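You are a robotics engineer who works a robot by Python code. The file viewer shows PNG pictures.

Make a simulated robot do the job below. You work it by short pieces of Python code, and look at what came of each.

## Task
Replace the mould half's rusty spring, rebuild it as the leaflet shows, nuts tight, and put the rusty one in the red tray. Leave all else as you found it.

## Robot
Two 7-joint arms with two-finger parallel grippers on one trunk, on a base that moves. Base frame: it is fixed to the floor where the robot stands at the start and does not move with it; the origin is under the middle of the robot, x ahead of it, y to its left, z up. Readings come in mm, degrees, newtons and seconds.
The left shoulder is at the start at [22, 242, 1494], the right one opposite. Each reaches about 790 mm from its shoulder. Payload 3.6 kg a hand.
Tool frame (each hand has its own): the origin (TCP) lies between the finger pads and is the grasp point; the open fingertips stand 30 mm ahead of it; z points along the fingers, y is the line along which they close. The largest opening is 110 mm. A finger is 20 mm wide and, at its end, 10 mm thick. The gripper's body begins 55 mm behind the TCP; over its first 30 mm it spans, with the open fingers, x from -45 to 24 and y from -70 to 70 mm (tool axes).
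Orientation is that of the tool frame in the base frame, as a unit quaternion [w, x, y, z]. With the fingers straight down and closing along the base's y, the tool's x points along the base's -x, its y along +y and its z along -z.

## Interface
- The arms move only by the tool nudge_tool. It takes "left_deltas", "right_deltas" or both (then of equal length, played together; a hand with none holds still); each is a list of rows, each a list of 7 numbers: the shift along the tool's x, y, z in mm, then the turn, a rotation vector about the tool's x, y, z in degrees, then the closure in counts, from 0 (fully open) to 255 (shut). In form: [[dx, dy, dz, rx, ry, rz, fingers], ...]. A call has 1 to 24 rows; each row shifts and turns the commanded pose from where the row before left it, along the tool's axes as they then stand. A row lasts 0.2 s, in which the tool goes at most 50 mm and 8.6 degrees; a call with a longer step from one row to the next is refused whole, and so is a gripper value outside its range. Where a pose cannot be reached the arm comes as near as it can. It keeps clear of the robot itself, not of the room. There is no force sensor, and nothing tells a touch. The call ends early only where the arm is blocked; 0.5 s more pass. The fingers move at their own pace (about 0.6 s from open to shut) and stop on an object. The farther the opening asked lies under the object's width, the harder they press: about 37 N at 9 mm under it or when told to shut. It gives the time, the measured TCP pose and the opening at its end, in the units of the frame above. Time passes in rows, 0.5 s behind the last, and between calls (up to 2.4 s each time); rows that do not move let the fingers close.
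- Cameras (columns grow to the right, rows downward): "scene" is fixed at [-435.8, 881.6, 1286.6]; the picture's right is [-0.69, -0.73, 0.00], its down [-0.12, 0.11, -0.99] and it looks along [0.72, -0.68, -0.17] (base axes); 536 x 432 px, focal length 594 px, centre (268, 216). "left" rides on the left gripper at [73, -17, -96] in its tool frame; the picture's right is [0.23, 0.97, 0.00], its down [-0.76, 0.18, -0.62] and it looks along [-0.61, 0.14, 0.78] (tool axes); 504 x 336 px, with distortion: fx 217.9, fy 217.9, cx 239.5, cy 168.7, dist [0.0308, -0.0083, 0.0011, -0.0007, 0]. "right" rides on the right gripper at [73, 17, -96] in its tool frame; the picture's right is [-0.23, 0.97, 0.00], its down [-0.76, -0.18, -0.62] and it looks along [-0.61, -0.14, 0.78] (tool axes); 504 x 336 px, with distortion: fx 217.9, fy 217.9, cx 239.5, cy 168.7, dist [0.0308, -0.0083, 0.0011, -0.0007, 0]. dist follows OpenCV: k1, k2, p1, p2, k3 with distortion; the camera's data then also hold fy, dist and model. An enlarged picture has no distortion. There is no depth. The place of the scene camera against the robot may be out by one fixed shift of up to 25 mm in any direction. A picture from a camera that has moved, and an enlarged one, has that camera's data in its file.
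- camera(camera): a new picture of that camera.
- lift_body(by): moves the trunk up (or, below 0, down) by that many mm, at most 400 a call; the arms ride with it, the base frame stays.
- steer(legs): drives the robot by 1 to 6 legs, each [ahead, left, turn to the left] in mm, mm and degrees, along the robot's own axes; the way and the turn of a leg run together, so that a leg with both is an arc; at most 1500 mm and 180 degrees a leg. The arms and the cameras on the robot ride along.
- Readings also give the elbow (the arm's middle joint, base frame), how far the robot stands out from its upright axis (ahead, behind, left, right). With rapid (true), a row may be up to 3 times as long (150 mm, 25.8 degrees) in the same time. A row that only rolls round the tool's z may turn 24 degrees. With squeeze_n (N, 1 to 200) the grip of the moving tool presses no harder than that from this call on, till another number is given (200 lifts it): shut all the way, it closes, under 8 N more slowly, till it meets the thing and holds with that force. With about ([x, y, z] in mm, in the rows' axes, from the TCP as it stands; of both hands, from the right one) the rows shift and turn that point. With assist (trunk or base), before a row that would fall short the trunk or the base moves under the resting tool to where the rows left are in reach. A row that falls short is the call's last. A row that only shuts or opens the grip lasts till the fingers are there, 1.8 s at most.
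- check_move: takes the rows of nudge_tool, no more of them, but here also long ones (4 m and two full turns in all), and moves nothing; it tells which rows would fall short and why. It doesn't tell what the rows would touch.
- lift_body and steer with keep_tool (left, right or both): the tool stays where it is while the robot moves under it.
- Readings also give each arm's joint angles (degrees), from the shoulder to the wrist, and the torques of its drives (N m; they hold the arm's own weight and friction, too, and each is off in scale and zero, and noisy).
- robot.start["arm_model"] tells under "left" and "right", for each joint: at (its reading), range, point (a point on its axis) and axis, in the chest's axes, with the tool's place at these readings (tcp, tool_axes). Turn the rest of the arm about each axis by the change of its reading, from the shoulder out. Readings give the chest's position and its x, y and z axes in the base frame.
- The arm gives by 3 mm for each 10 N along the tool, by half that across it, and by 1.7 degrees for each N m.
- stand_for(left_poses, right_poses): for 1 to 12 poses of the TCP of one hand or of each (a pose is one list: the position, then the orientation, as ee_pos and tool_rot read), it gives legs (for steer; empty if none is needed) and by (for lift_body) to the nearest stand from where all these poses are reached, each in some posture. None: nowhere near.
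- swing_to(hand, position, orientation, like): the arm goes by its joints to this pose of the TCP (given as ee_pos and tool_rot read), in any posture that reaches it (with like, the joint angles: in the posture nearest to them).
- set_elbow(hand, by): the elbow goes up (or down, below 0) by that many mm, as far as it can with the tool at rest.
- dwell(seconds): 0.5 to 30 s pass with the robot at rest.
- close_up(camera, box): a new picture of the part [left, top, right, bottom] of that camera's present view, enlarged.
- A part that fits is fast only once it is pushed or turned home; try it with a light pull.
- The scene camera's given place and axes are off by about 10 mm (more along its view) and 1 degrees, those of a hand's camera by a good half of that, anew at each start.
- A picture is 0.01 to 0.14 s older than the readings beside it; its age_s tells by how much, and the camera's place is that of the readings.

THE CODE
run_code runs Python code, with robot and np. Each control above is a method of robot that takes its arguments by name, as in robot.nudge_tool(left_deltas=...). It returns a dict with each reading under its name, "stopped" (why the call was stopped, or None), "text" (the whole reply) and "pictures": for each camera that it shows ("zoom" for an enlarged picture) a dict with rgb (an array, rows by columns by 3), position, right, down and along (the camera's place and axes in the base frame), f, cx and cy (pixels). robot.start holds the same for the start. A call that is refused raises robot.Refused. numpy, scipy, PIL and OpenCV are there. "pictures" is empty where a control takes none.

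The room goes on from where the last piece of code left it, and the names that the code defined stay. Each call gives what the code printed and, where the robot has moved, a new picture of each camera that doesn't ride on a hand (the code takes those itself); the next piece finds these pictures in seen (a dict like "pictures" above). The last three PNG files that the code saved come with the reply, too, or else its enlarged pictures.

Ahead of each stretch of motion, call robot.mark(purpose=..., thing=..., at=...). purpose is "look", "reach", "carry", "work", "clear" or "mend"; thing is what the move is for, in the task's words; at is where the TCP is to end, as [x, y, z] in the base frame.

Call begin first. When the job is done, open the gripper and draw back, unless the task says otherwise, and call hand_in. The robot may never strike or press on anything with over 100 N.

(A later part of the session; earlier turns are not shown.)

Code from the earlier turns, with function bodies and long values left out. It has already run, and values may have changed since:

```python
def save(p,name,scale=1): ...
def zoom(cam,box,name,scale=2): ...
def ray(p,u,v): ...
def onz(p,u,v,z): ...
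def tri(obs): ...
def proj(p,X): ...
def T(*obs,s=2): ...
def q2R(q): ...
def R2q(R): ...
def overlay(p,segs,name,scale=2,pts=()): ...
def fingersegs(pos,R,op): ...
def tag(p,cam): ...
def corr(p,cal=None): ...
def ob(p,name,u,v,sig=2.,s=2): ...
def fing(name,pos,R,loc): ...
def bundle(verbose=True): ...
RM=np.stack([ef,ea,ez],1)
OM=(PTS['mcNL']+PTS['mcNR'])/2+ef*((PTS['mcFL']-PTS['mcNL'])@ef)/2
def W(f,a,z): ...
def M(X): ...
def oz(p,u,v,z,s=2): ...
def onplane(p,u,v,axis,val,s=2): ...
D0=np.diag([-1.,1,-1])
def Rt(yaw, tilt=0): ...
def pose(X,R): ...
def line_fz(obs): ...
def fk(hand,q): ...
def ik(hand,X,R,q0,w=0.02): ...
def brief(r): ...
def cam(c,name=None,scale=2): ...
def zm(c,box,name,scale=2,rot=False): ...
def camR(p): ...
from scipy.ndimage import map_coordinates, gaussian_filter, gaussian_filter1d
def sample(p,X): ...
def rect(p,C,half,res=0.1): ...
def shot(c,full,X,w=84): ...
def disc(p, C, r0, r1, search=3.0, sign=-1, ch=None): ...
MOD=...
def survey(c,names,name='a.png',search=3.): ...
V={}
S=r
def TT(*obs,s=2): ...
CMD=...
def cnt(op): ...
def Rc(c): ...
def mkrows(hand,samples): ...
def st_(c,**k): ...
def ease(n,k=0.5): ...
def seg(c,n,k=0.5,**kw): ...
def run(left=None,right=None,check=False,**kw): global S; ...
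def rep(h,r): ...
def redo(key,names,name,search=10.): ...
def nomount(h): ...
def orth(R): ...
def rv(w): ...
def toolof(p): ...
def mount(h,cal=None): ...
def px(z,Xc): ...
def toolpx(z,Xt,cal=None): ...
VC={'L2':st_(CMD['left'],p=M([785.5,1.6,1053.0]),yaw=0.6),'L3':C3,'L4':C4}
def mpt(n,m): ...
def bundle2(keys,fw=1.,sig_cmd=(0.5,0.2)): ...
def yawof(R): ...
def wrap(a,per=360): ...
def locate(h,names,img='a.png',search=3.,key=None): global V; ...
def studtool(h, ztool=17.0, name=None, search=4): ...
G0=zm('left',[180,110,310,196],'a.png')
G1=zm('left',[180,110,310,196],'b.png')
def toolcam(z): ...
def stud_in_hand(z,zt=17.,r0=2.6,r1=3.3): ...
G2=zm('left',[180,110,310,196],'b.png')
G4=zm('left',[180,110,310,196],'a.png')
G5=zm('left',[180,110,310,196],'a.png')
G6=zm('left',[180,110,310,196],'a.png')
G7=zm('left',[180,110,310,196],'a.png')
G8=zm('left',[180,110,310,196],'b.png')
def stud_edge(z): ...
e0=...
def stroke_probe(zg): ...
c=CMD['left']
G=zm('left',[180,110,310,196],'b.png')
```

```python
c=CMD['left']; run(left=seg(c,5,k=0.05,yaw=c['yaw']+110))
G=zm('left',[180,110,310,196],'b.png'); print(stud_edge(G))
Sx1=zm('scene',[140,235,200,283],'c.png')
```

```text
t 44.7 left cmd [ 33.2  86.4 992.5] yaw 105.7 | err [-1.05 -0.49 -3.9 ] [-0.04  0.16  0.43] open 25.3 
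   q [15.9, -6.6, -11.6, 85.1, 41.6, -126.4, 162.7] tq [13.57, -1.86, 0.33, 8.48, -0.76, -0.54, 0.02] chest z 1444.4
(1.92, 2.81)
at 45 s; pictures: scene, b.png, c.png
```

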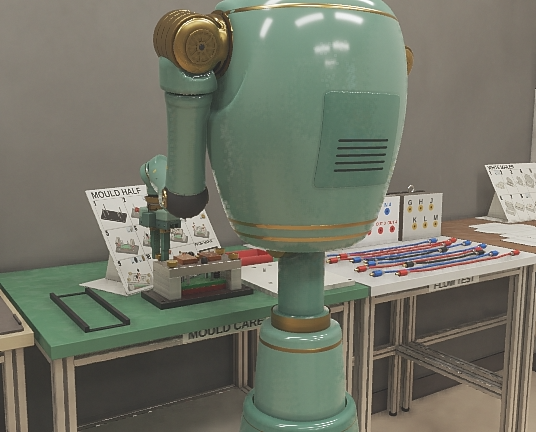

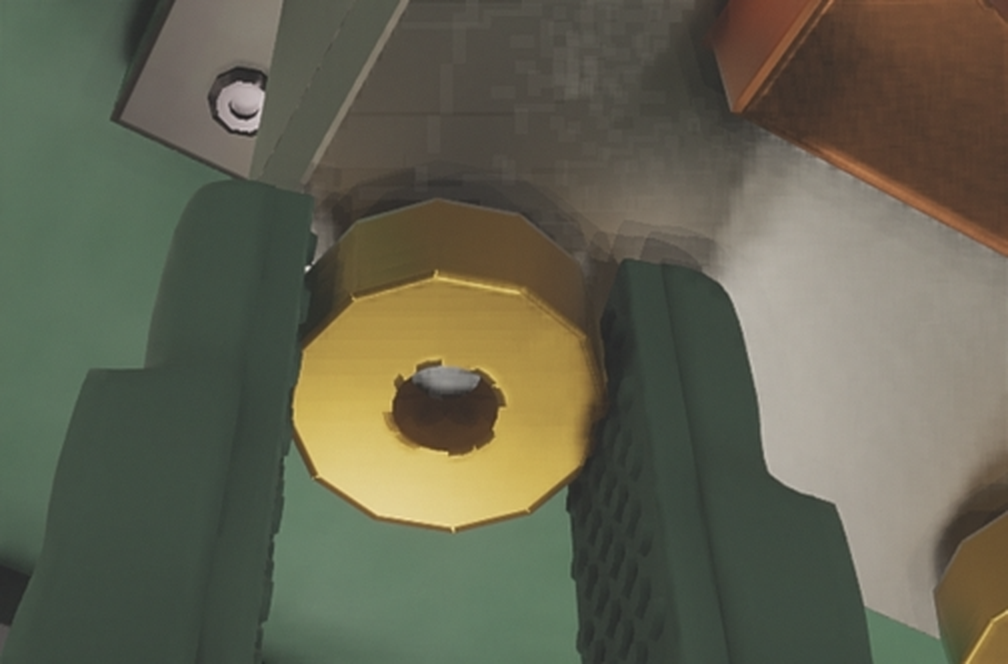

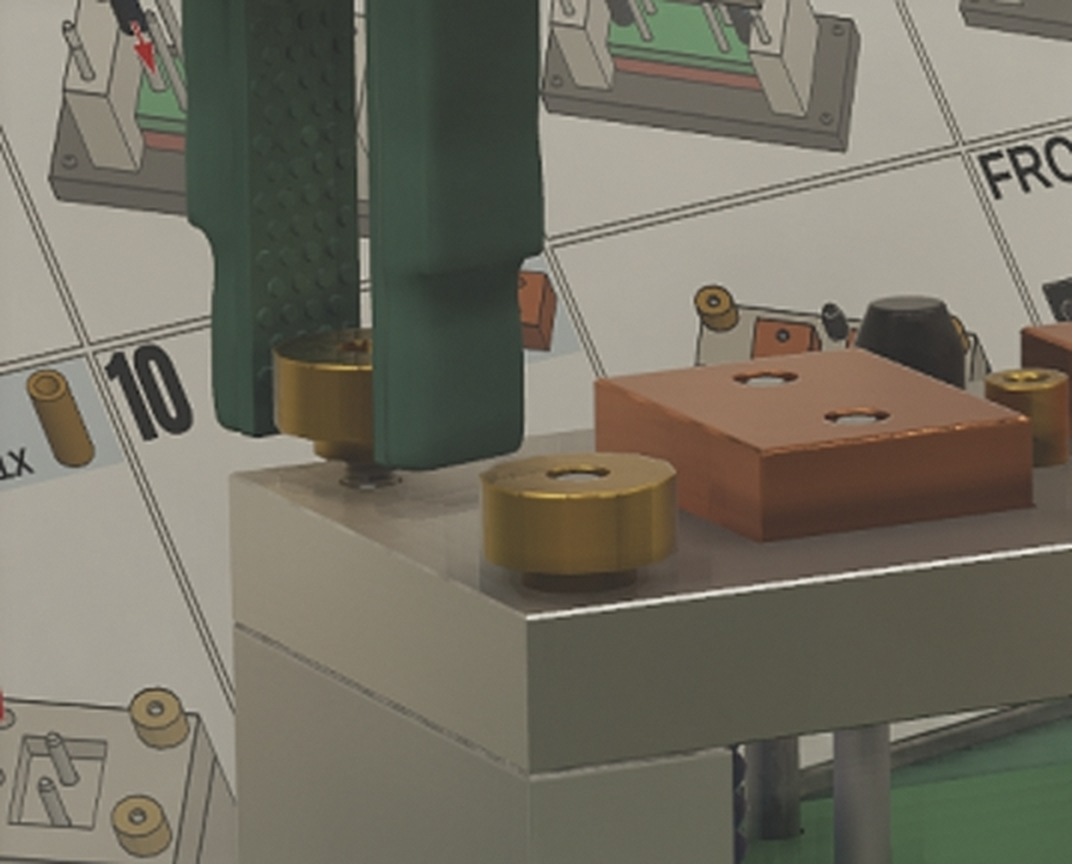

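```python
def stroke5(zg):
    c=CMD['left']; a1=st_(c,op=34,p=[33.2,86.4,zg]); a2=seg(a1,14,k=0.0,yaw=-224.3)
    g=st_(a2[-1],op=10); g3=st_(g,p=[33.2,86.4,zg+3.5])
    run(left=[a1]+a2+[a2[-1],g])
    run(left=[g3]+seg(g3,10,k=0.05,yaw=-4.3))
    G=zm('left',[180,110,310,196],'b.png'); zm('scene',[140,235,200,283],'c.png')
stroke5(990.3)
```

```text
t 48.6 left cmd [ 33.2  86.4 990.3] yaw -224.3 | err [-1.64 -0.09 -0.6 ] [0.03 0.11 0.08] open 25.1 
   q [40.4, 24.7, -64.9, 84.9, 77.9, -103.0, -140.8] tq [13.69, 0.34, 5.4, 4.25, -0.13, -0.13, 0.05] chest z 1443.4
t 51.3 left cmd [ 33.2  86.4 993.8] yaw -4.3 | err [0.24 1.29 0.6 ] [-0.23 -0.01  0.18] open 25.1 
   q [25.5, 13.8, -38.6, 85.6, 66.5, -119.5, 72.3] tq [10.98, 0.52, 2.8, 5.49, -0.13, -0.27, -0.02] chest z 1443.6
at 51 s; pictures: scene, b.png, c.png
```

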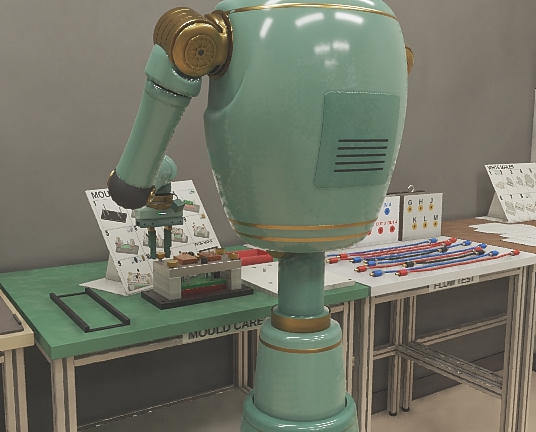

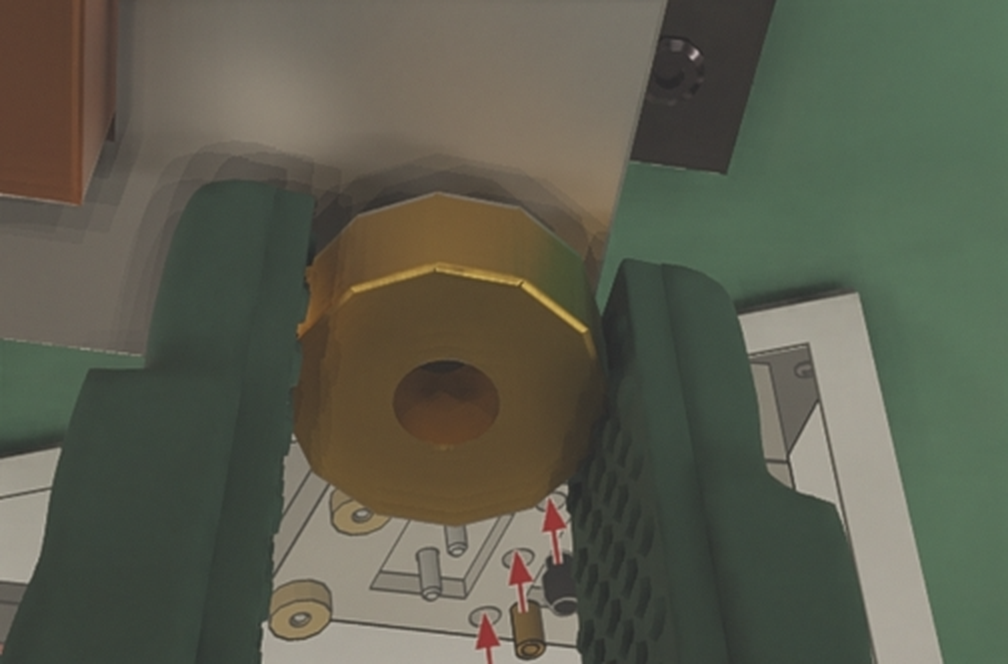

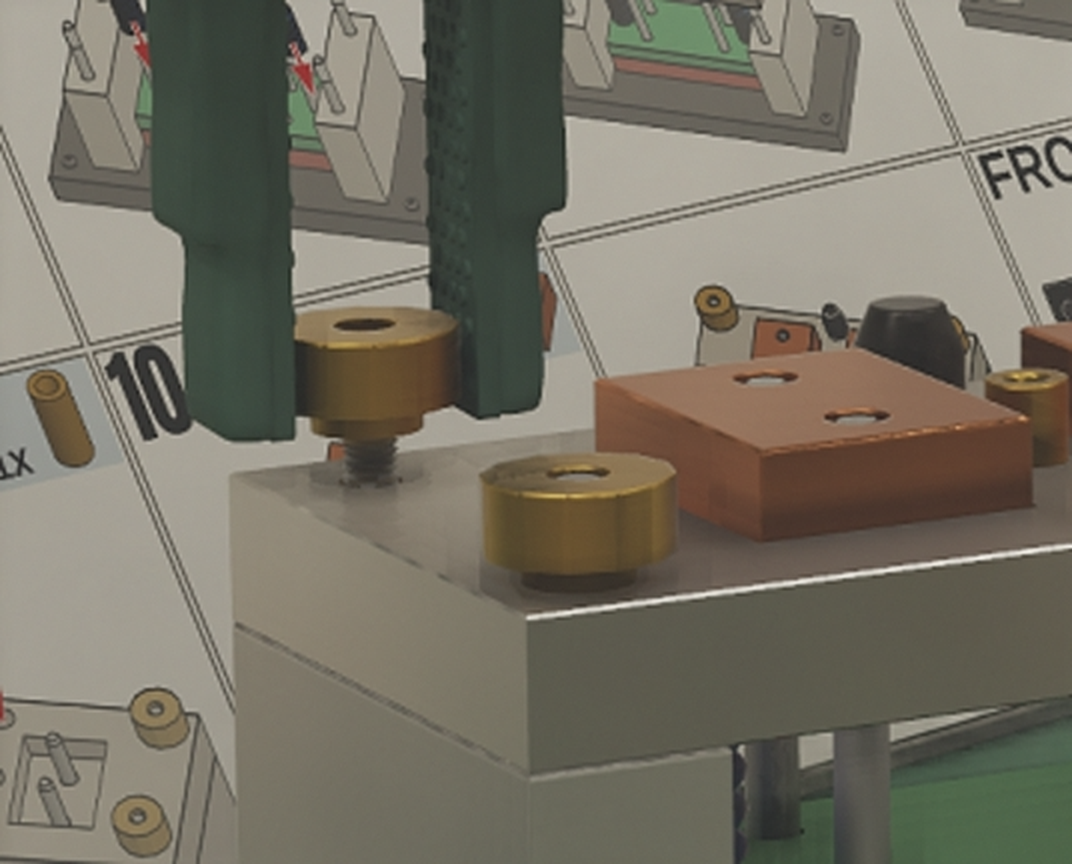

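```python
from scipy.interpolate import PchipInterpolator, CubicHermiteSpline
def spline(c,wps):
    # wps: list of (row index, dict of changes); smooth path without overshoot, at rest at both ends
    ks=[0]; ss=[st_(c)]
    for n,kw in wps: ks.append(n); ss.append(st_(ss[-1],**kw))
    Y=np.array([[*s['p'],s['yaw'],s['tilt'],s['op']] for s in ss]); dY=PchipInterpolator(ks,Y).derivative()(ks); dY[0]*=0.3; dY[-1]=0
    f=CubicHermiteSpline(ks,Y,dY)
    return [dict(p=y[:3],yaw=float(y[3]),tilt=float(y[4]),op=float(y[5])) for y in f(np.arange(1,ks[-1]+1))]
def lin_yaw(s,c,i0,i1,y1):
    # turn evenly from row i0 to row i1
    for i,x in enumerate(s,1): x['yaw']=c['yaw']+(y1-c['yaw'])*float(np.clip((i-i0)/(i1-i0),0,1))
    return s
def lim(h,s):
    r=np.array(mkrows(h,s)); return len(s),np.linalg.norm(r[:,:3],axis=1).max().round(1),np.linalg.norm(r[:,3:6],axis=1).max().round(1)
PARK={'sRL':np.array([15,182,893.2]),'sFL':np.array([-50,182,893.2])}
c=CMD['left']
s=spline(c,[(2,dict(p=[33.2,86.4,1008])),(5,dict(p=[26,135,1008])),(9,dict(p=[15,182,960])),(14,dict(p=PARK['sRL']))]); lin_yaw(s,c,1,11,-90)
print(lim('left',s))
robot.mark(purpose='carry',thing='the rear left nut, to the bench',at=[float(x) for x in W(*PARK['sRL'])])
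run(left=s)
G=zm('left',[180,110,310,196],'b.png'); zm('scene',[100,262,160,310],'c.png')
```

```text
(14, np.float64(20.6), np.float64(8.6))
t 54.5 left cmd [ 15.  182.  893.2] yaw -90.0 | err [-1.85  0.16 -0.6 ] [ 0.09 -0.07  0.15] open 25.1 
   q [24.3, 26.0, -48.0, 72.4, 61.8, -87.8, -33.0] tq [10.92, 3.23, 3.65, 5.11, 0.06, -0.15, 0.04] chest z 1443.6
at 54 s; pictures: scene, b.png, c.png
```

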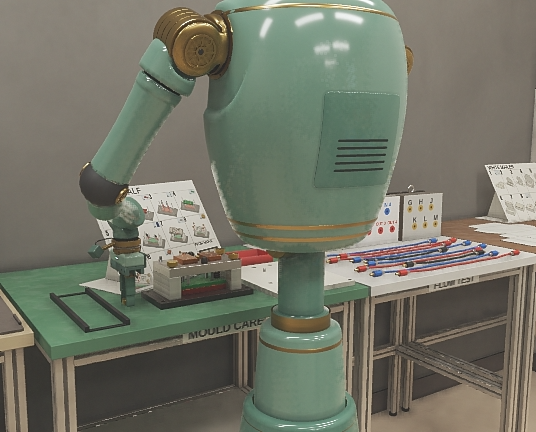

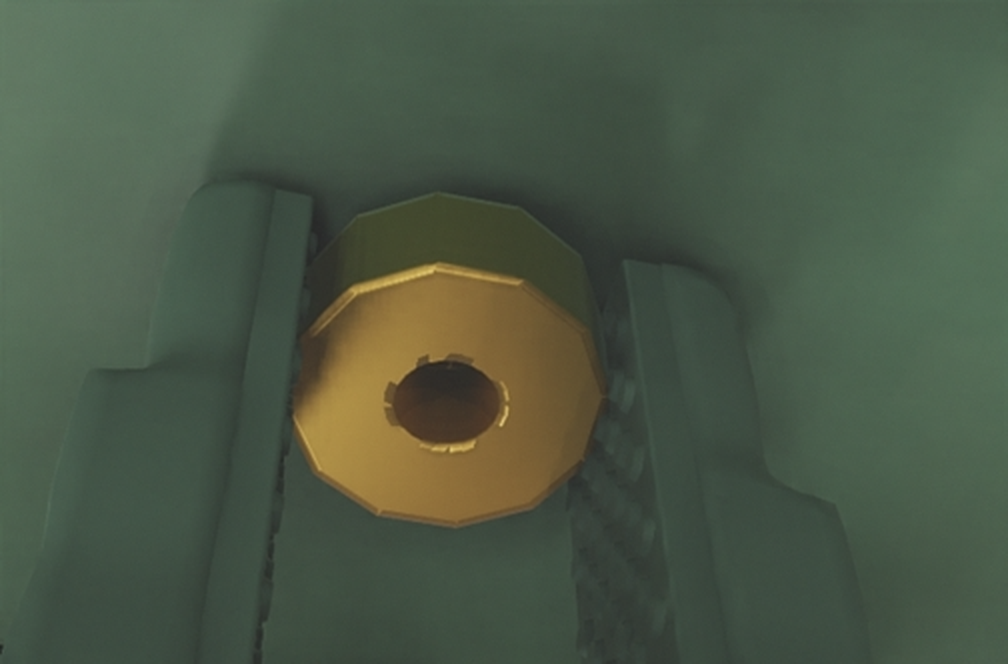

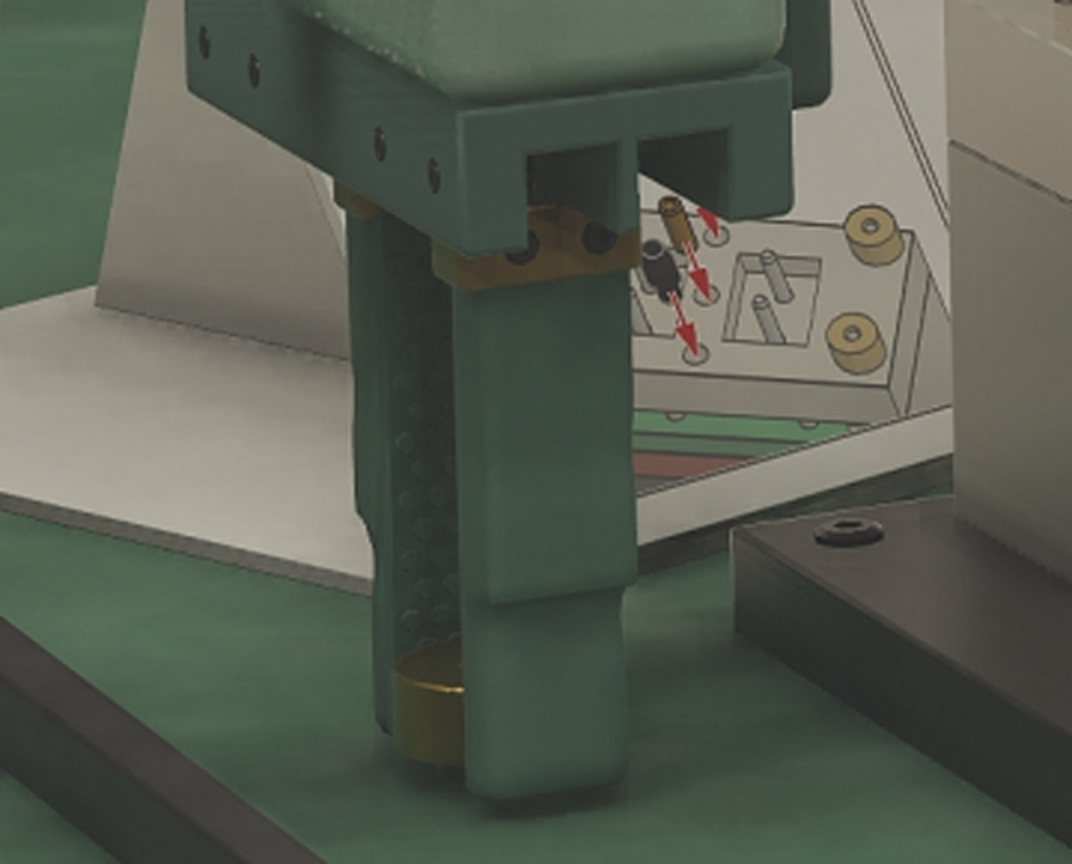

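```python
robot.mark(purpose='clear',thing='the rear left nut',at=[float(x) for x in W(15,182,915)])
run(left=[st_(CMD['left'],op=36)])
PK={}; PK['sRL']=zm('left',[180,110,310,196],'a.png')
robot.mark(purpose='reach',thing='the front left nut',at=[float(x) for x in W(*MOD['sFL'][:2],986)])
c=CMD['left']; dL=np.array([-0.6,-0.2,-0.6]); tg=np.array([*MOD['sFL'][:2],1003])-dL
s=spline(c,[(2,dict(p=[15,182,918])),(7,dict(p=[0,178,995])),(12,dict(p=[-28,120,1012])),(18,dict(p=tg))]); lin_yaw(s,c,2,18,-224.3)
print(lim('left',s))
run(left=s)
Lc=locate('left',['sFL','sRL','eFL','eRL','eFR','eRR'],'b.png',key='L7'); save(Lc['full'],'c.png',2)
```

```text
t 55.0 left cmd [ 15.  182.  893.2] yaw -90.0 | err [-0.01  0.1   0.3 ] [ 0.09 -0.07  0.15] open 35.3 
   q [24.4, 26.1, -48.0, 72.4, 61.9, -88.0, -32.9] tq [11.33, 3.16, 3.54, 4.75, -0.02, -0.1, 0.0] chest z 1443.6
(18, np.float64(18.6), np.float64(8.4))
t 59.0 left cmd [ -38.75   85.93 1003.6 ] yaw -224.3 | err [-0.23  0.49  0.2 ] [ 0.29  0.15 -0.03] open 35.3 
   q [33.8, 31.0, -65.6, 103.2, 78.0, -110.1, -127.9] tq [11.02, 1.84, 4.86, 4.6, 0.06, 0.01, -0.01] chest z 1443.7
sFL [-38.97  86.37 968.23] r 2.98 e 0.008 sc 6.7
sRL [ 32.88  86.74 968.23] r 2.97 e 0.011 sc 7.3
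eFL [-17.79  34.55 966.44] r 2.77 e 0.042 sc 7.3
eRL [ 12.06  34.31 966.44] r 2.32 e 0.155 sc 6.7
left used ['sFL', 'sRL', 'eFL'] chi2 1.2 
 true [ -39.52   85.78 1003.45] true-cmd [-0.77 -0.15 -0.15] dyaw -0.07 lean deg [-0.18  0.31]
at 59 s; pictures: scene, a.png, b.png, c.png
```

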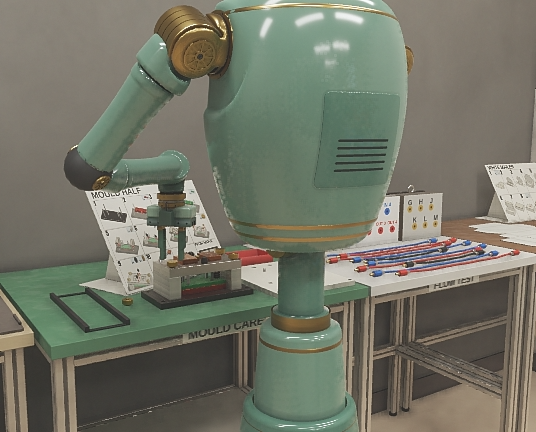

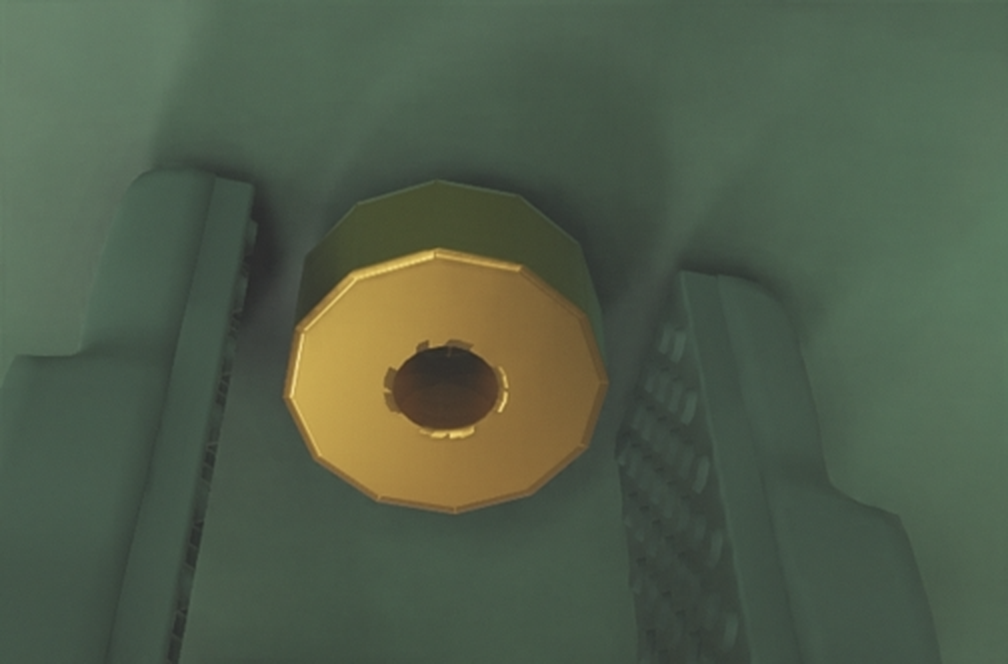

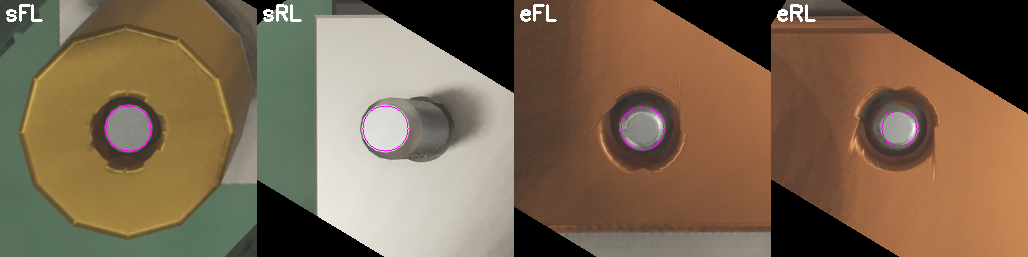

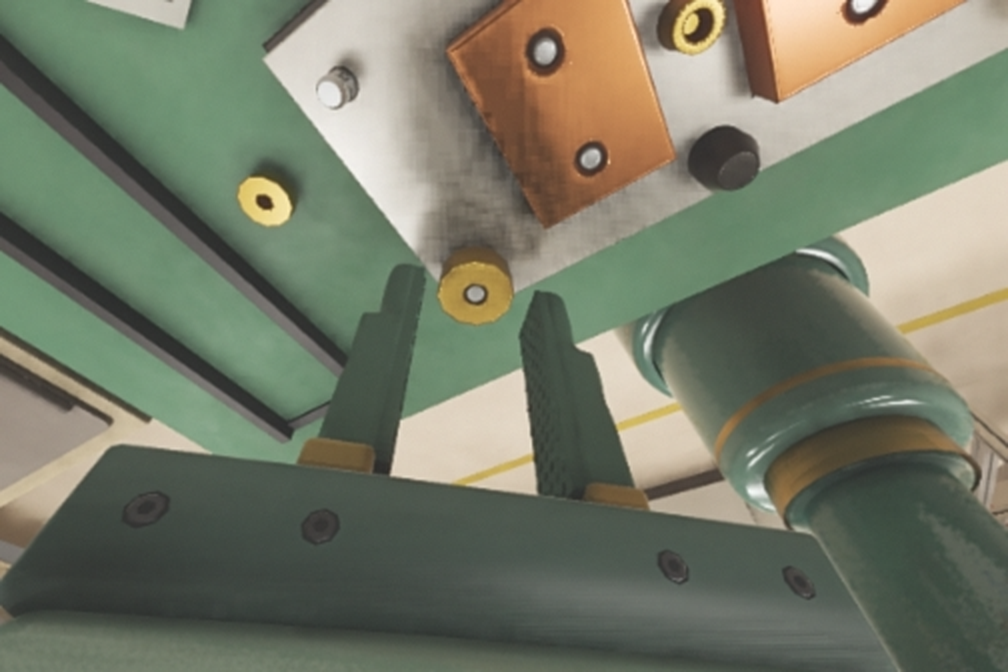

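```python
for k in PARK: PARK[k][2]=891.4
def turn(c,y1,k=0.0):
    n=int(np.ceil(abs(y1-c['yaw'])*(1+k)/23.9)); return seg(c,n,k=k,yaw=y1)
def rewind(c,y1,z,op=34):
    o=st_(c,op=op); a=st_(o,p=[c['p'][0],c['p'][1],z],yaw=c['yaw']+np.sign(y1-c['yaw'])*8.5); return [o,a]+turn(a,y1)
def R_(h,s,**k): return run(**{h:s},**k)
def unscrew(h,z0,y0,y1,nfull,last):
    rise=0
    for i in range(nfull):
        g=st_(CMD[h],op=10); r=R_(h,[g]+turn(g,y1))
        if r['stopped'] or not 23<r[h+'_opening']<27.5: return False
        rise+=abs(y1-y0)/360*1.25
        r=R_(h,rewind(CMD[h],y0,z0+rise))
        if r['stopped']: return False
    g=st_(CMD[h],op=10); u=st_(g,p=g['p']+[0,0,3.5],yaw=y0+8.5); R_(h,[g,u]+turn(u,y0+last)); return True
c=CMD['left']; tg=np.array([*MOD['sFL'][:2],985.3])-dL
dn=seg(c,3,p=tg,op=34)
print(run(left=[st_(dn[-1],yaw=y) for y in(-224.3,-120,0,105.7)],check=True)['text'])
```

```text
every row is in reach
at 59 s; pictures: scene
```

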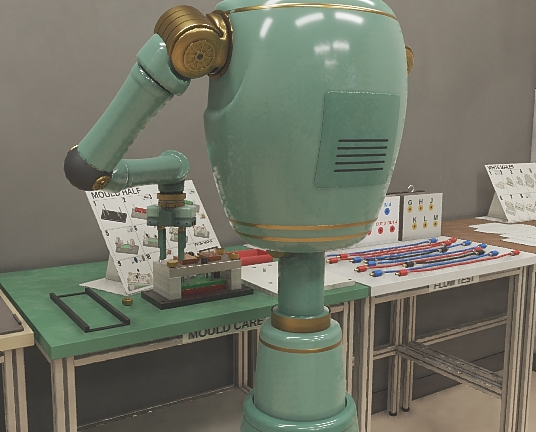

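```python
run(left=dn)
robot.mark(purpose='work',thing='unscrew the front left nut',at=[float(x) for x in W(*MOD['sFL'][:2],993)])
print(unscrew('left',dn[-1]['p'][2],-224.3,105.7,4,150))
G=zm('left',[180,110,310,196],'b.png'); zm('scene',[140,235,200,283],'c.png')
```

```text
t 59.9 left cmd [-38.75  85.93 985.9 ] yaw -224.3 | err [-0.76  1.71 -0.9 ] [0.18 0.19 0.23] open 35.3 
   q [31.6, 29.9, -64.6, 100.4, 74.7, -107.5, -130.8] tq [10.32, 1.38, 4.36, 5.07, -0.08, 0.0, -0.04] chest z 1443.9
t 63.6 left cmd [-38.75  85.93 985.9 ] yaw 105.7 | err [-1.15  0.52  0.2 ] [0.06 0.1  0.11] open 25.3 
   q [3.4, -3.9, -15.5, 100.6, 44.7, -131.5, 168.4] tq [7.39, -2.4, -0.62, 5.29, 0.02, 0.02, 0.0] chest z 1443.6
t 67.5 left cmd [-38.75  85.93 987.05] yaw -224.3 | err [ 1.53 -0.2  -0.75] [ 0.25  0.04 -0.03] open 34.2 
   q [35.8, 31.4, -70.1, 100.4, 75.8, -103.7, -129.9] tq [11.26, 1.11, 4.81, 4.84, -0.06, -0.13, -0.01] chest z 1444.5
t 71.2 left cmd [-38.75  85.93 987.05] yaw 105.7 | err [-0.35 -0.45  1.05] [ 0.1  -0.06  0.59] open 25.3 
   q [3.2, -4.6, -14.9, 100.9, 44.2, -131.8, 168.1] tq [6.06, -1.77, 0.14, 4.85, -0.36, -0.19, 0.01] chest z 1444.0
t 75.1 left cmd [-38.75  85.93 988.19] yaw -224.3 | err [-0.28 -0.85 -0.59] [ 0.11 -0.03  0.08] open 34.1 
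   q [34.8, 31.2, -68.8, 100.9, 75.5, -104.7, -129.8] tq [10.61, 0.85, 4.81, 4.64, -0.09, -0.15, 0.01] chest z 1444.2
t 78.8 left cmd [-38.75  85.93 988.19] yaw 105.7 | err [-0.28 -0.85  0.11] [ 0.04 -0.16  0.43] open 24.9 
   q [3.1, -4.5, -15.1, 101.2, 44.3, -131.9, 168.2] tq [6.42, -1.55, 0.16, 5.19, -0.41, -0.62, 0.04] chest z 1444.1
t 82.8 left cmd [-38.75  85.93 989.34] yaw -224.3 | err [ 0.73  0.26 -0.24] [-0.08  0.14 -0.13] open 34.1 
   q [34.8, 31.3, -68.5, 101.2, 76.1, -105.3, -129.7] tq [10.44, 1.65, 5.04, 4.68, 0.06, 0.01, -0.05] chest z 1444.0
t 86.5 left cmd [-38.75  85.93 989.34] yaw 105.7 | err [-0.53  1.55  0.86] [0.   0.   0.43] open 25.1 
   q [3.1, -4.8, -14.7, 101.5, 44.6, -132.6, 168.2] tq [4.98, -0.69, 0.02, 5.01, -0.29, -0.41, 0.05] chest z 1444.3
t 90.4 left cmd [-38.75  85.93 990.48] yaw -224.3 | err [-0.89  0.77 -0.58] [ 0.25  0.04 -0.03] open 34.3 
   q [34.0, 31.0, -67.4, 101.3, 75.9, -106.4, -129.7] tq [10.49, 1.35, 5.05, 4.6, 0.08, -0.01, -0.06] chest z 1443.8
t 92.9 left cmd [-38.75  85.93 993.98] yaw -74.3 | err [-0.25  0.08 -0.28] [0.06 0.1  0.35] open 25.3 
   q [21.9, 24.4, -50.1, 101.7, 72.1, -118.9, 16.5] tq [9.41, 1.59, 3.41, 5.42, 0.03, -0.16, -0.08] chest z 1444.6
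True
at 93 s; pictures: scene, b.png, c.png
```

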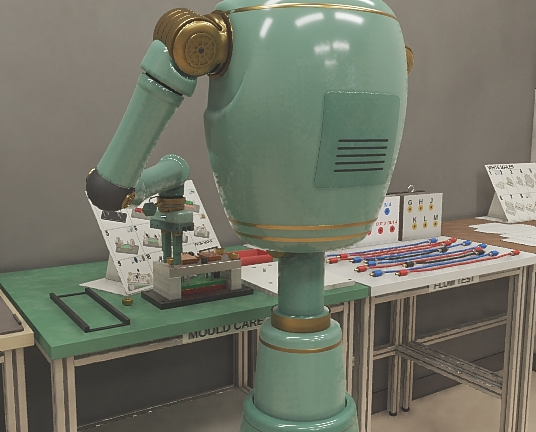

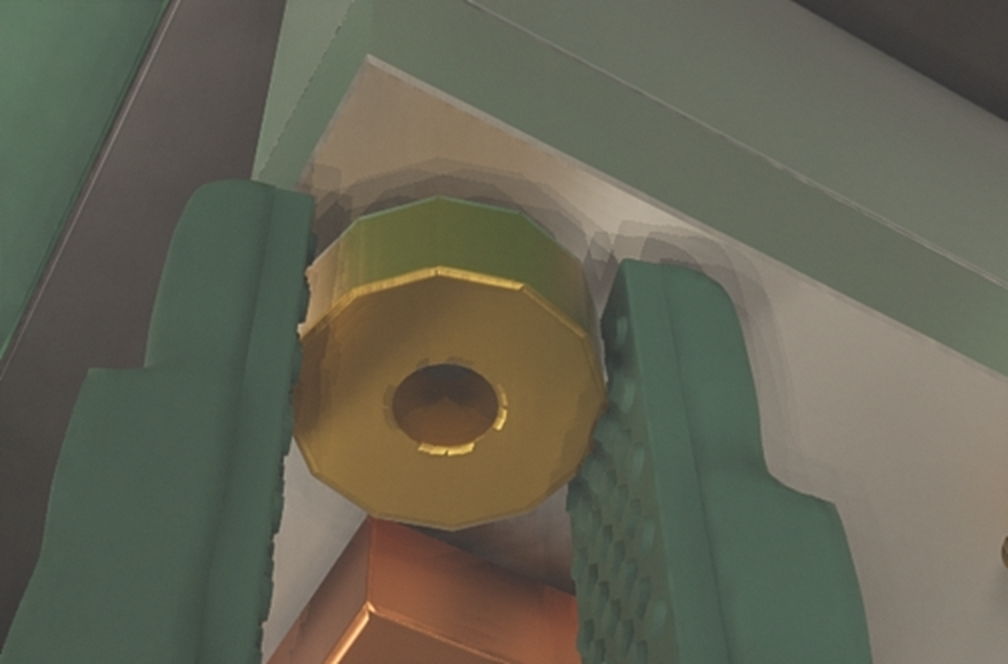

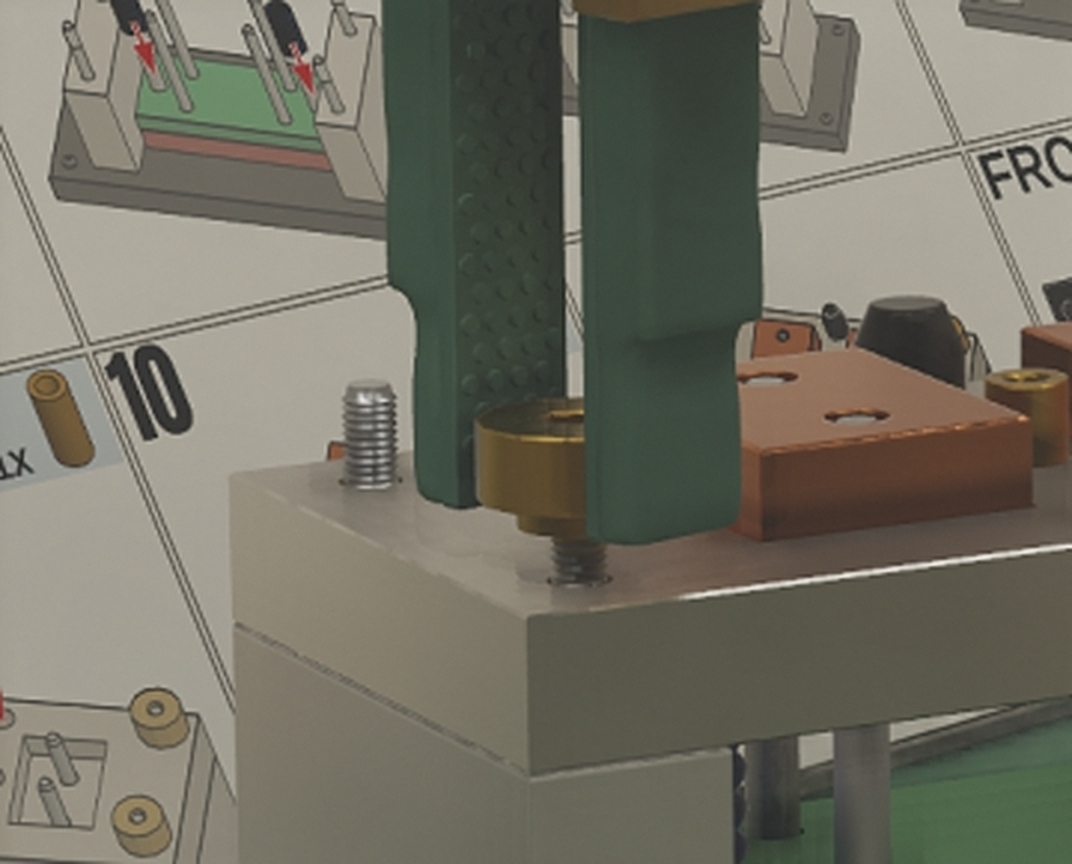

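```python
cr=CMD['right']; above=st_(cr,p=[*MOD['sRR'][:2],1020])
for y0 in(-104.6,-74.6):
    a=st_(above,yaw=y0); b=st_(a,p=[*MOD['sRR'][:2],986])
    print(y0,run(right=[a,b]+[st_(b,yaw=y0+d) for d in(110,220,300,330)],check=True)['text'])
```

```text
-104.6 right hand would fall short: row 1, 2, 3 (row 1: the arm would meet the robot's body; short by 168.0 mm and 62.0 degrees; another posture of the arm reaches the last pose; with assist the robot looks for a place from which the rows are in reach)
-74.6 right hand would fall short: row 1, 2, 3 (row 1: the arm would meet the robot's body; short by 187.0 mm and 50.0 degrees; another posture of the arm reaches the last pose; with assist the robot looks for a place from which the rows are in reach)
at 93 s; pictures: scene
```

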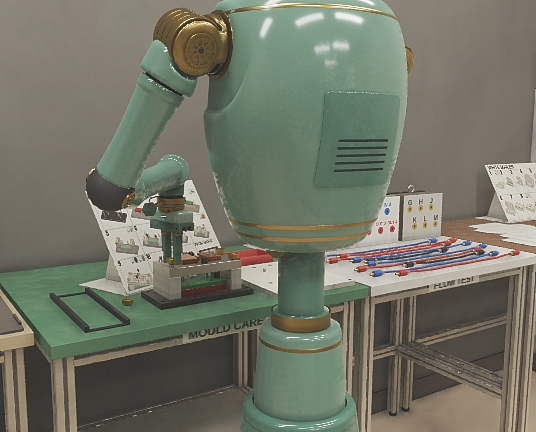

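```python
c=CMD['left']
s=spline(c,[(2,dict(p=[-38.75,85.9,1008])),(5,dict(p=[-44,138,1008])),(8,dict(p=[-50,182,960])),(12,dict(p=PARK['sFL']))]); lin_yaw(s,c,2,8,-90)
print(lim('left',s))
robot.mark(purpose='carry',thing='the front left nut, to the bench',at=[float(x) for x in W(*PARK['sFL'])])
run(left=s)
G=zm('left',[180,110,310,196],'a.png')
robot.mark(purpose='clear',thing='the front left nut',at=[float(x) for x in W(-50,182,915)])
run(left=[st_(CMD['left'],op=36)])
PK['sFL']=zm('left',[180,110,310,196],'b.png')
cr=CMD['right']
for y0 in(0,30,60,-30):
    a=st_(above,yaw=y0); b=st_(a,p=[*MOD['sRR'][:2],986])
    print(y0,run(right=[a,b],check=True)['text'])
print(S['right_joint angles'],S['right_elbow'])
```

```text
(12, np.float64(26.4), np.float64(2.6))
t 95.7 left cmd [-50.  182.  891.4] yaw -90.0 | err [-0.81 -0.12  0.3 ] [ 0.09 -0.07 -0.01] open 25.3 
   q [14.5, 32.3, -47.8, 87.6, 59.0, -89.2, -25.5] tq [8.65, 3.5, 3.44, 3.83, -0.13, -0.05, -0.05] chest z 1442.9
t 96.4 left cmd [-50.  182.  891.4] yaw -90.0 | err [-1.68  0.73 -0.7 ] [ 0.16  0.02 -0.01] open 36.1 
   q [14.6, 32.2, -47.8, 87.2, 59.0, -89.1, -25.7] tq [9.03, 3.01, 3.62, 4.8, -0.04, -0.05, -0.02] chest z 1442.8
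0 right hand would fall short: row 1 (row 1: the arm would meet the robot's body; short by 177.0 mm and 0.0 degrees; another posture of the arm reaches the last pose; with assist the robot looks for a place from which the rows are in reach)
30 right hand would fall short: row 1 (row 1: the arm would meet the robot's body; short by 167.0 mm and 17.0 degrees; another posture of the arm reaches the last pose; with assist the robot looks for a place from which the rows are in reach)
60 every row is in reach
-30 right hand would fall short: row 1, 2 (row 1: the arm would meet the robot's body; short by 179.0 mm and 19.0 degrees; another posture of the arm reaches the last pose; with assist the robot looks for a place from which the rows are in reach)
[30.2, -14.1, 26.6, 97.4, 83.2, 158.8, 79.4] [537.5, -237.6, 1188.6]
at 96 s; pictures: scene, a.png, b.png
```

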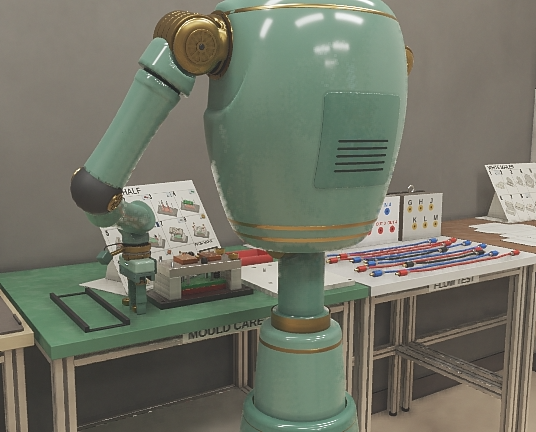

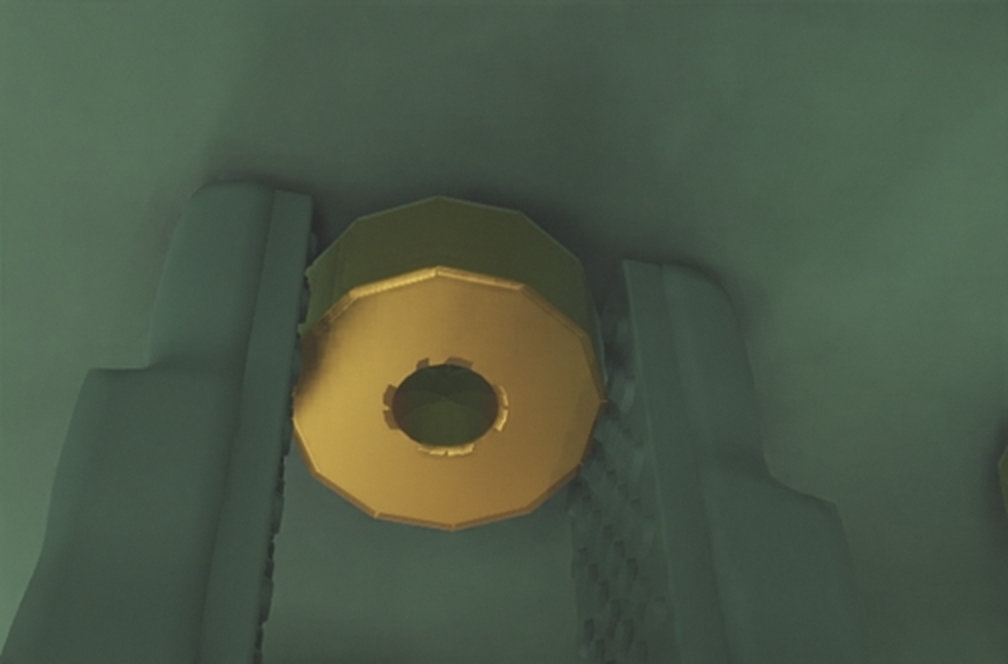

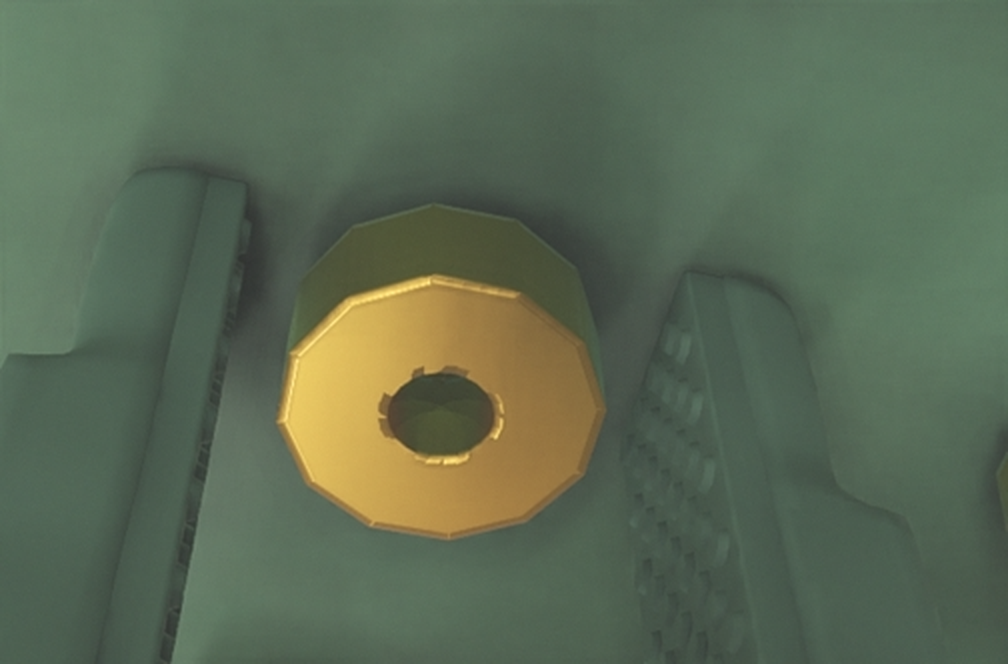

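```python
for n in('sRR','sFR'):
  for y0 in(15.4,45.4,75.4):
    a=st_(above,yaw=75.4,p=[*MOD[n][:2],1020]); b=st_(a,p=[*MOD[n][:2],986],yaw=y0)
    print(n,y0,run(right=[a,b]+[st_(b,yaw=y0+d) for d in(110,220,330,220,110,0)],check=True)['text'][:170])
for y in(45.4,):
  for n in('sRR','sFR'):
    ch=np.array(S['chest position']); Rch=np.array(S['chest axes']).T
    X=Rch.T@(W(*MOD[n][:2],986)-ch); 
    for q0 in([20,0,-20,80,130,110,120],[20,15,-45,80,130,100,130]):
        print(n,np.round(ik('right',X,Rch.T@Rt(y),np.array(q0,float))[0]))
```

```text
sRR 15.4 every row is in reach
sRR 45.4 right hand would fall short: row 5, 6 (row 5: joint 5, 7 at its end (1 is at the shoulder); short by 1.0 mm and 16.0 degrees; another posture of the arm reaches the last 
sRR 75.4 right hand would fall short: row 5, 6 (row 5: joint 5, 7 at its end (1 is at the shoulder); short by 2.0 mm and 45.0 degrees; another posture of the arm reaches the last 
sFR 15.4 right hand would fall short: row 1, 2, 3, 4, 5, 6, 7 (row 1: the arm would meet the robot's body; short by 299.0 mm and 75.0 degrees; another posture of the arm reaches t
sFR 45.4 right hand would fall short: row 1, 2, 3, 4, 5, 6, 7, 8 (row 1: the arm would meet the robot's body; short by 299.0 mm and 75.0 degrees; another posture of the arm reache
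sFR 75.4 right hand would fall short: row 1, 2, 3, 4, 5, 6, 7 (row 1: the arm would meet the robot's body; short by 299.0 mm and 75.0 degrees; another posture of the arm reaches t
sRR [ 21. -13. -23.  74. 135. 120. 119.]
sRR [ 25.  -5. -35.  74. 150. 119. 130.]
sFR [  9.  -8. -30.  91. 131. 128. 120.]
sFR [ 16.   1. -43.  91. 147. 126. 134.]
at 96 s; pictures: scene
```

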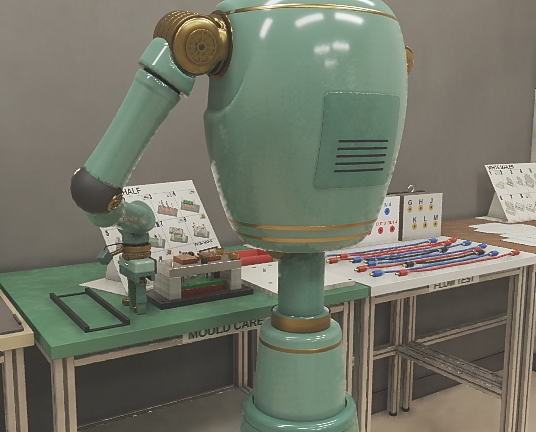

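```python
cl=CMD['left']
for n in('sFR','sRR'):
  for y0 in(-224.3,-254.3,-284.3):
    u=st_(cl,p=[-50,182,1010]); m=st_(u,p=[-40,50,1012],yaw=-170); a=st_(u,p=[*MOD[n][:2],1005],yaw=y0); b=st_(a,p=[*MOD[n][:2],986])
    print('L',n,y0,run(left=[u,m,a,b]+[st_(b,yaw=y0+d) for d in(110,220,330,220,110,0)],check=True)['text'][:170])
a=st_(above,yaw=75.4); 
for y0 in(15.4,-14.6):
    b=st_(a,p=[*MOD['sRR'][:2],986],yaw=y0); c2=st_(b,p=[*MOD['sRR'][:2],1010],yaw=90); d2=st_(c2,p=[*MOD['sFR'][:2],1010]); e2=st_(d2,p=[*MOD['sFR'][:2],986],yaw=y0)
    print('R',y0,run(right=[a,c2,d2,e2]+[st_(e2,yaw=y0+d) for d in(110,220,330,220,110,0)],check=True)['text'][:170])
for y in(90,-90):
    a=st_(cr,p=[20,-200,1050],yaw=y*.8); b=st_(a,p=[-3,-56,1010],yaw=y); c2=st_(b,p=[-3,-56,930]); d2=st_(b,p=[-90,-240,1000]); e2=st_(d2,p=[-90,-240,905]); f2=st_(d2,p=[-89,-297,905])
    print('spring',y,run(right=[a,b,c2,b,d2,e2,f2,d2,b,c2],check=True)['text'][:200])
```

```text
L sFR -224.3 left hand would fall short: row 7, 8 (row 7: the arm would meet the robot's body; short by 0.0 mm and 25.0 degrees; another posture of the arm reaches the last pose; with
L sFR -254.3 every row is in reach
L sFR -284.3 left hand would fall short: row 4 (row 4: joint 7 at its end (1 is at the shoulder); short by 20.0 mm and 0.0 degrees; another posture of the arm reaches the last pose; w
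L sRR -224.3 left hand would fall short: row 7, 8 (row 7: the arm would meet the robot's body; short by 0.0 mm and 12.0 degrees; another posture of the arm reaches the last pose; with
L sRR -254.3 every row is in reach
L sRR -284.3 left hand would fall short: row 3, 4, 5, 10 (row 3: joint 7 at its end (1 is at the shoulder); short by 20.0 mm and 14.0 degrees; another posture of the arm reaches the l
R 15.4 every row is in reach
R -14.6 right hand would fall short: row 4, 10 (row 4: the arm would meet the robot's body; short by 2.0 mm and 11.0 degrees; another posture of the arm reaches the last pose; wi
spring 90 right hand would fall short: row 1 (row 1: the arm would meet the robot's body; short by 142.0 mm and 60.0 degrees; another posture of the arm reaches the last pose; with assist the robot looks for a 
spring -90 right hand would fall short: row 1, 2, 3, 4, 5, 6, 7, 8, 9, 10 (row 1: the arm would meet the robot's body; short by 129.0 mm and 54.0 degrees; another posture of the arm reaches the last pose; with a
at 96 s; pictures: scene
```

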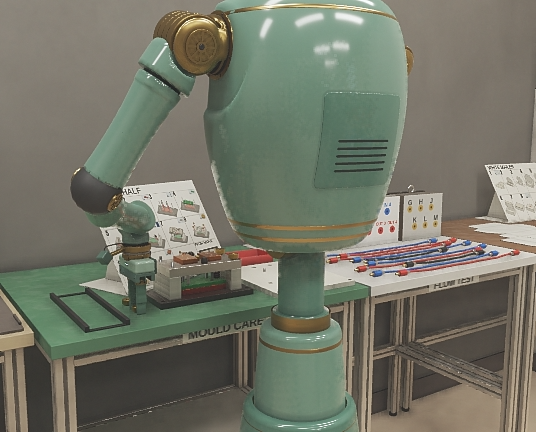

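```python
tgR=np.array([*MOD['sRR'][:2],1012])
cands={'direct':spline(cr,[(12,dict(p=tgR,yaw=15.4))]),
 'lowfirst':spline(cr,[(4,dict(p=[62,-320,1030])),(12,dict(p=tgR,yaw=15.4))]),
 'yaw45':spline(cr,[(6,dict(p=[50,-250,1040],yaw=35)),(13,dict(p=tgR,yaw=45.4))]),
 'fwd':spline(cr,[(5,dict(p=[85,-290,1040],yaw=10)),(13,dict(p=tgR,yaw=15.4))])}
for k,s in cands.items(): print(k,lim('right',s),run(right=s,check=True)['text'][:200])
```

```text
direct (12, np.float64(34.1), np.float64(1.8)) right hand would fall short: row 6 (row 6: the arm would meet the robot's body; short by 10.0 mm and 1.0 degrees; another posture of the arm reaches the last pose; with assist the robot looks for a pl
lowfirst (12, np.float64(41.2), np.float64(2.7)) every row is in reach
yaw45 (13, np.float64(31.8), np.float64(7.3)) every row is in reach
fwd (13, np.float64(36.1), np.float64(2.4)) every row is in reach
at 96 s; pictures: scene
```

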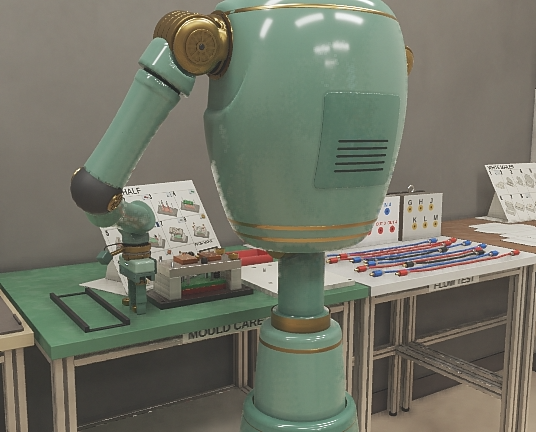

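```python
robot.mark(purpose='reach',thing='the rear right nut',at=[float(x) for x in W(*MOD['sRR'][:2],986)])
sR=spline(cr,[(4,dict(p=[62,-320,1030])),(12,dict(p=tgR,yaw=15.4,op=36))])
sL=spline(CMD['left'],[(7,dict(p=[-50,182,1015]))])
run(left=sL,right=sR)
V['R1']=survey('right',list(MOD),'a.png',search=7); VC['R1']=st_(CMD['right']); save(V['R1'][0],'b.png',2)
R2z=zm('right',[180,110,330,210],'c.png')
```

```text
t 100.0 left cmd [ -50.  182. 1015.] yaw -90.0 | err [-0.23 -0.52  1.  ] [ 0.16  0.02 -0.01] open 36.1 
   q [18.0, 40.6, -43.9, 111.2, 78.6, -114.4, -6.0] tq [9.08, 4.39, 4.47, 4.56, -0.06, -0.03, -0.03] chest z 1442.9
t 100.0 right cmd [  33.73  -85.81 1012.  ] yaw 15.4 | err [-0.8  0.6  0.6] [-0.05  0.22 -0.11] open 36.0 
   q [23.5, -8.7, -29.0, 78.1, 138.2, 128.0, 150.3] tq [10.87, -5.49, 1.25, 4.65, -0.01, -0.11, -0.04] chest z 1442.9
sRL [ 32.91  83.21 968.23] r 3.88 e 0.053 sc 1.7
sRR [ 34.03 -84.93 968.23] r 2.97 e 0.006 sc 2.7
eFL [-16.75  34.19 966.44] r 2.87 e 0.060 sc 3.7
eRL [ 13.06  34.38 966.44] r 2.75 e 0.039 sc 1.9
eFR [-16.82 -33.05 966.44] r 2.71 e 0.011 sc 7.4
eRR [ 13.05 -33.14 966.44] r 2.73 e 0.034 sc 2.6
at 100 s; pictures: scene, a.png, b.png, c.png
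```

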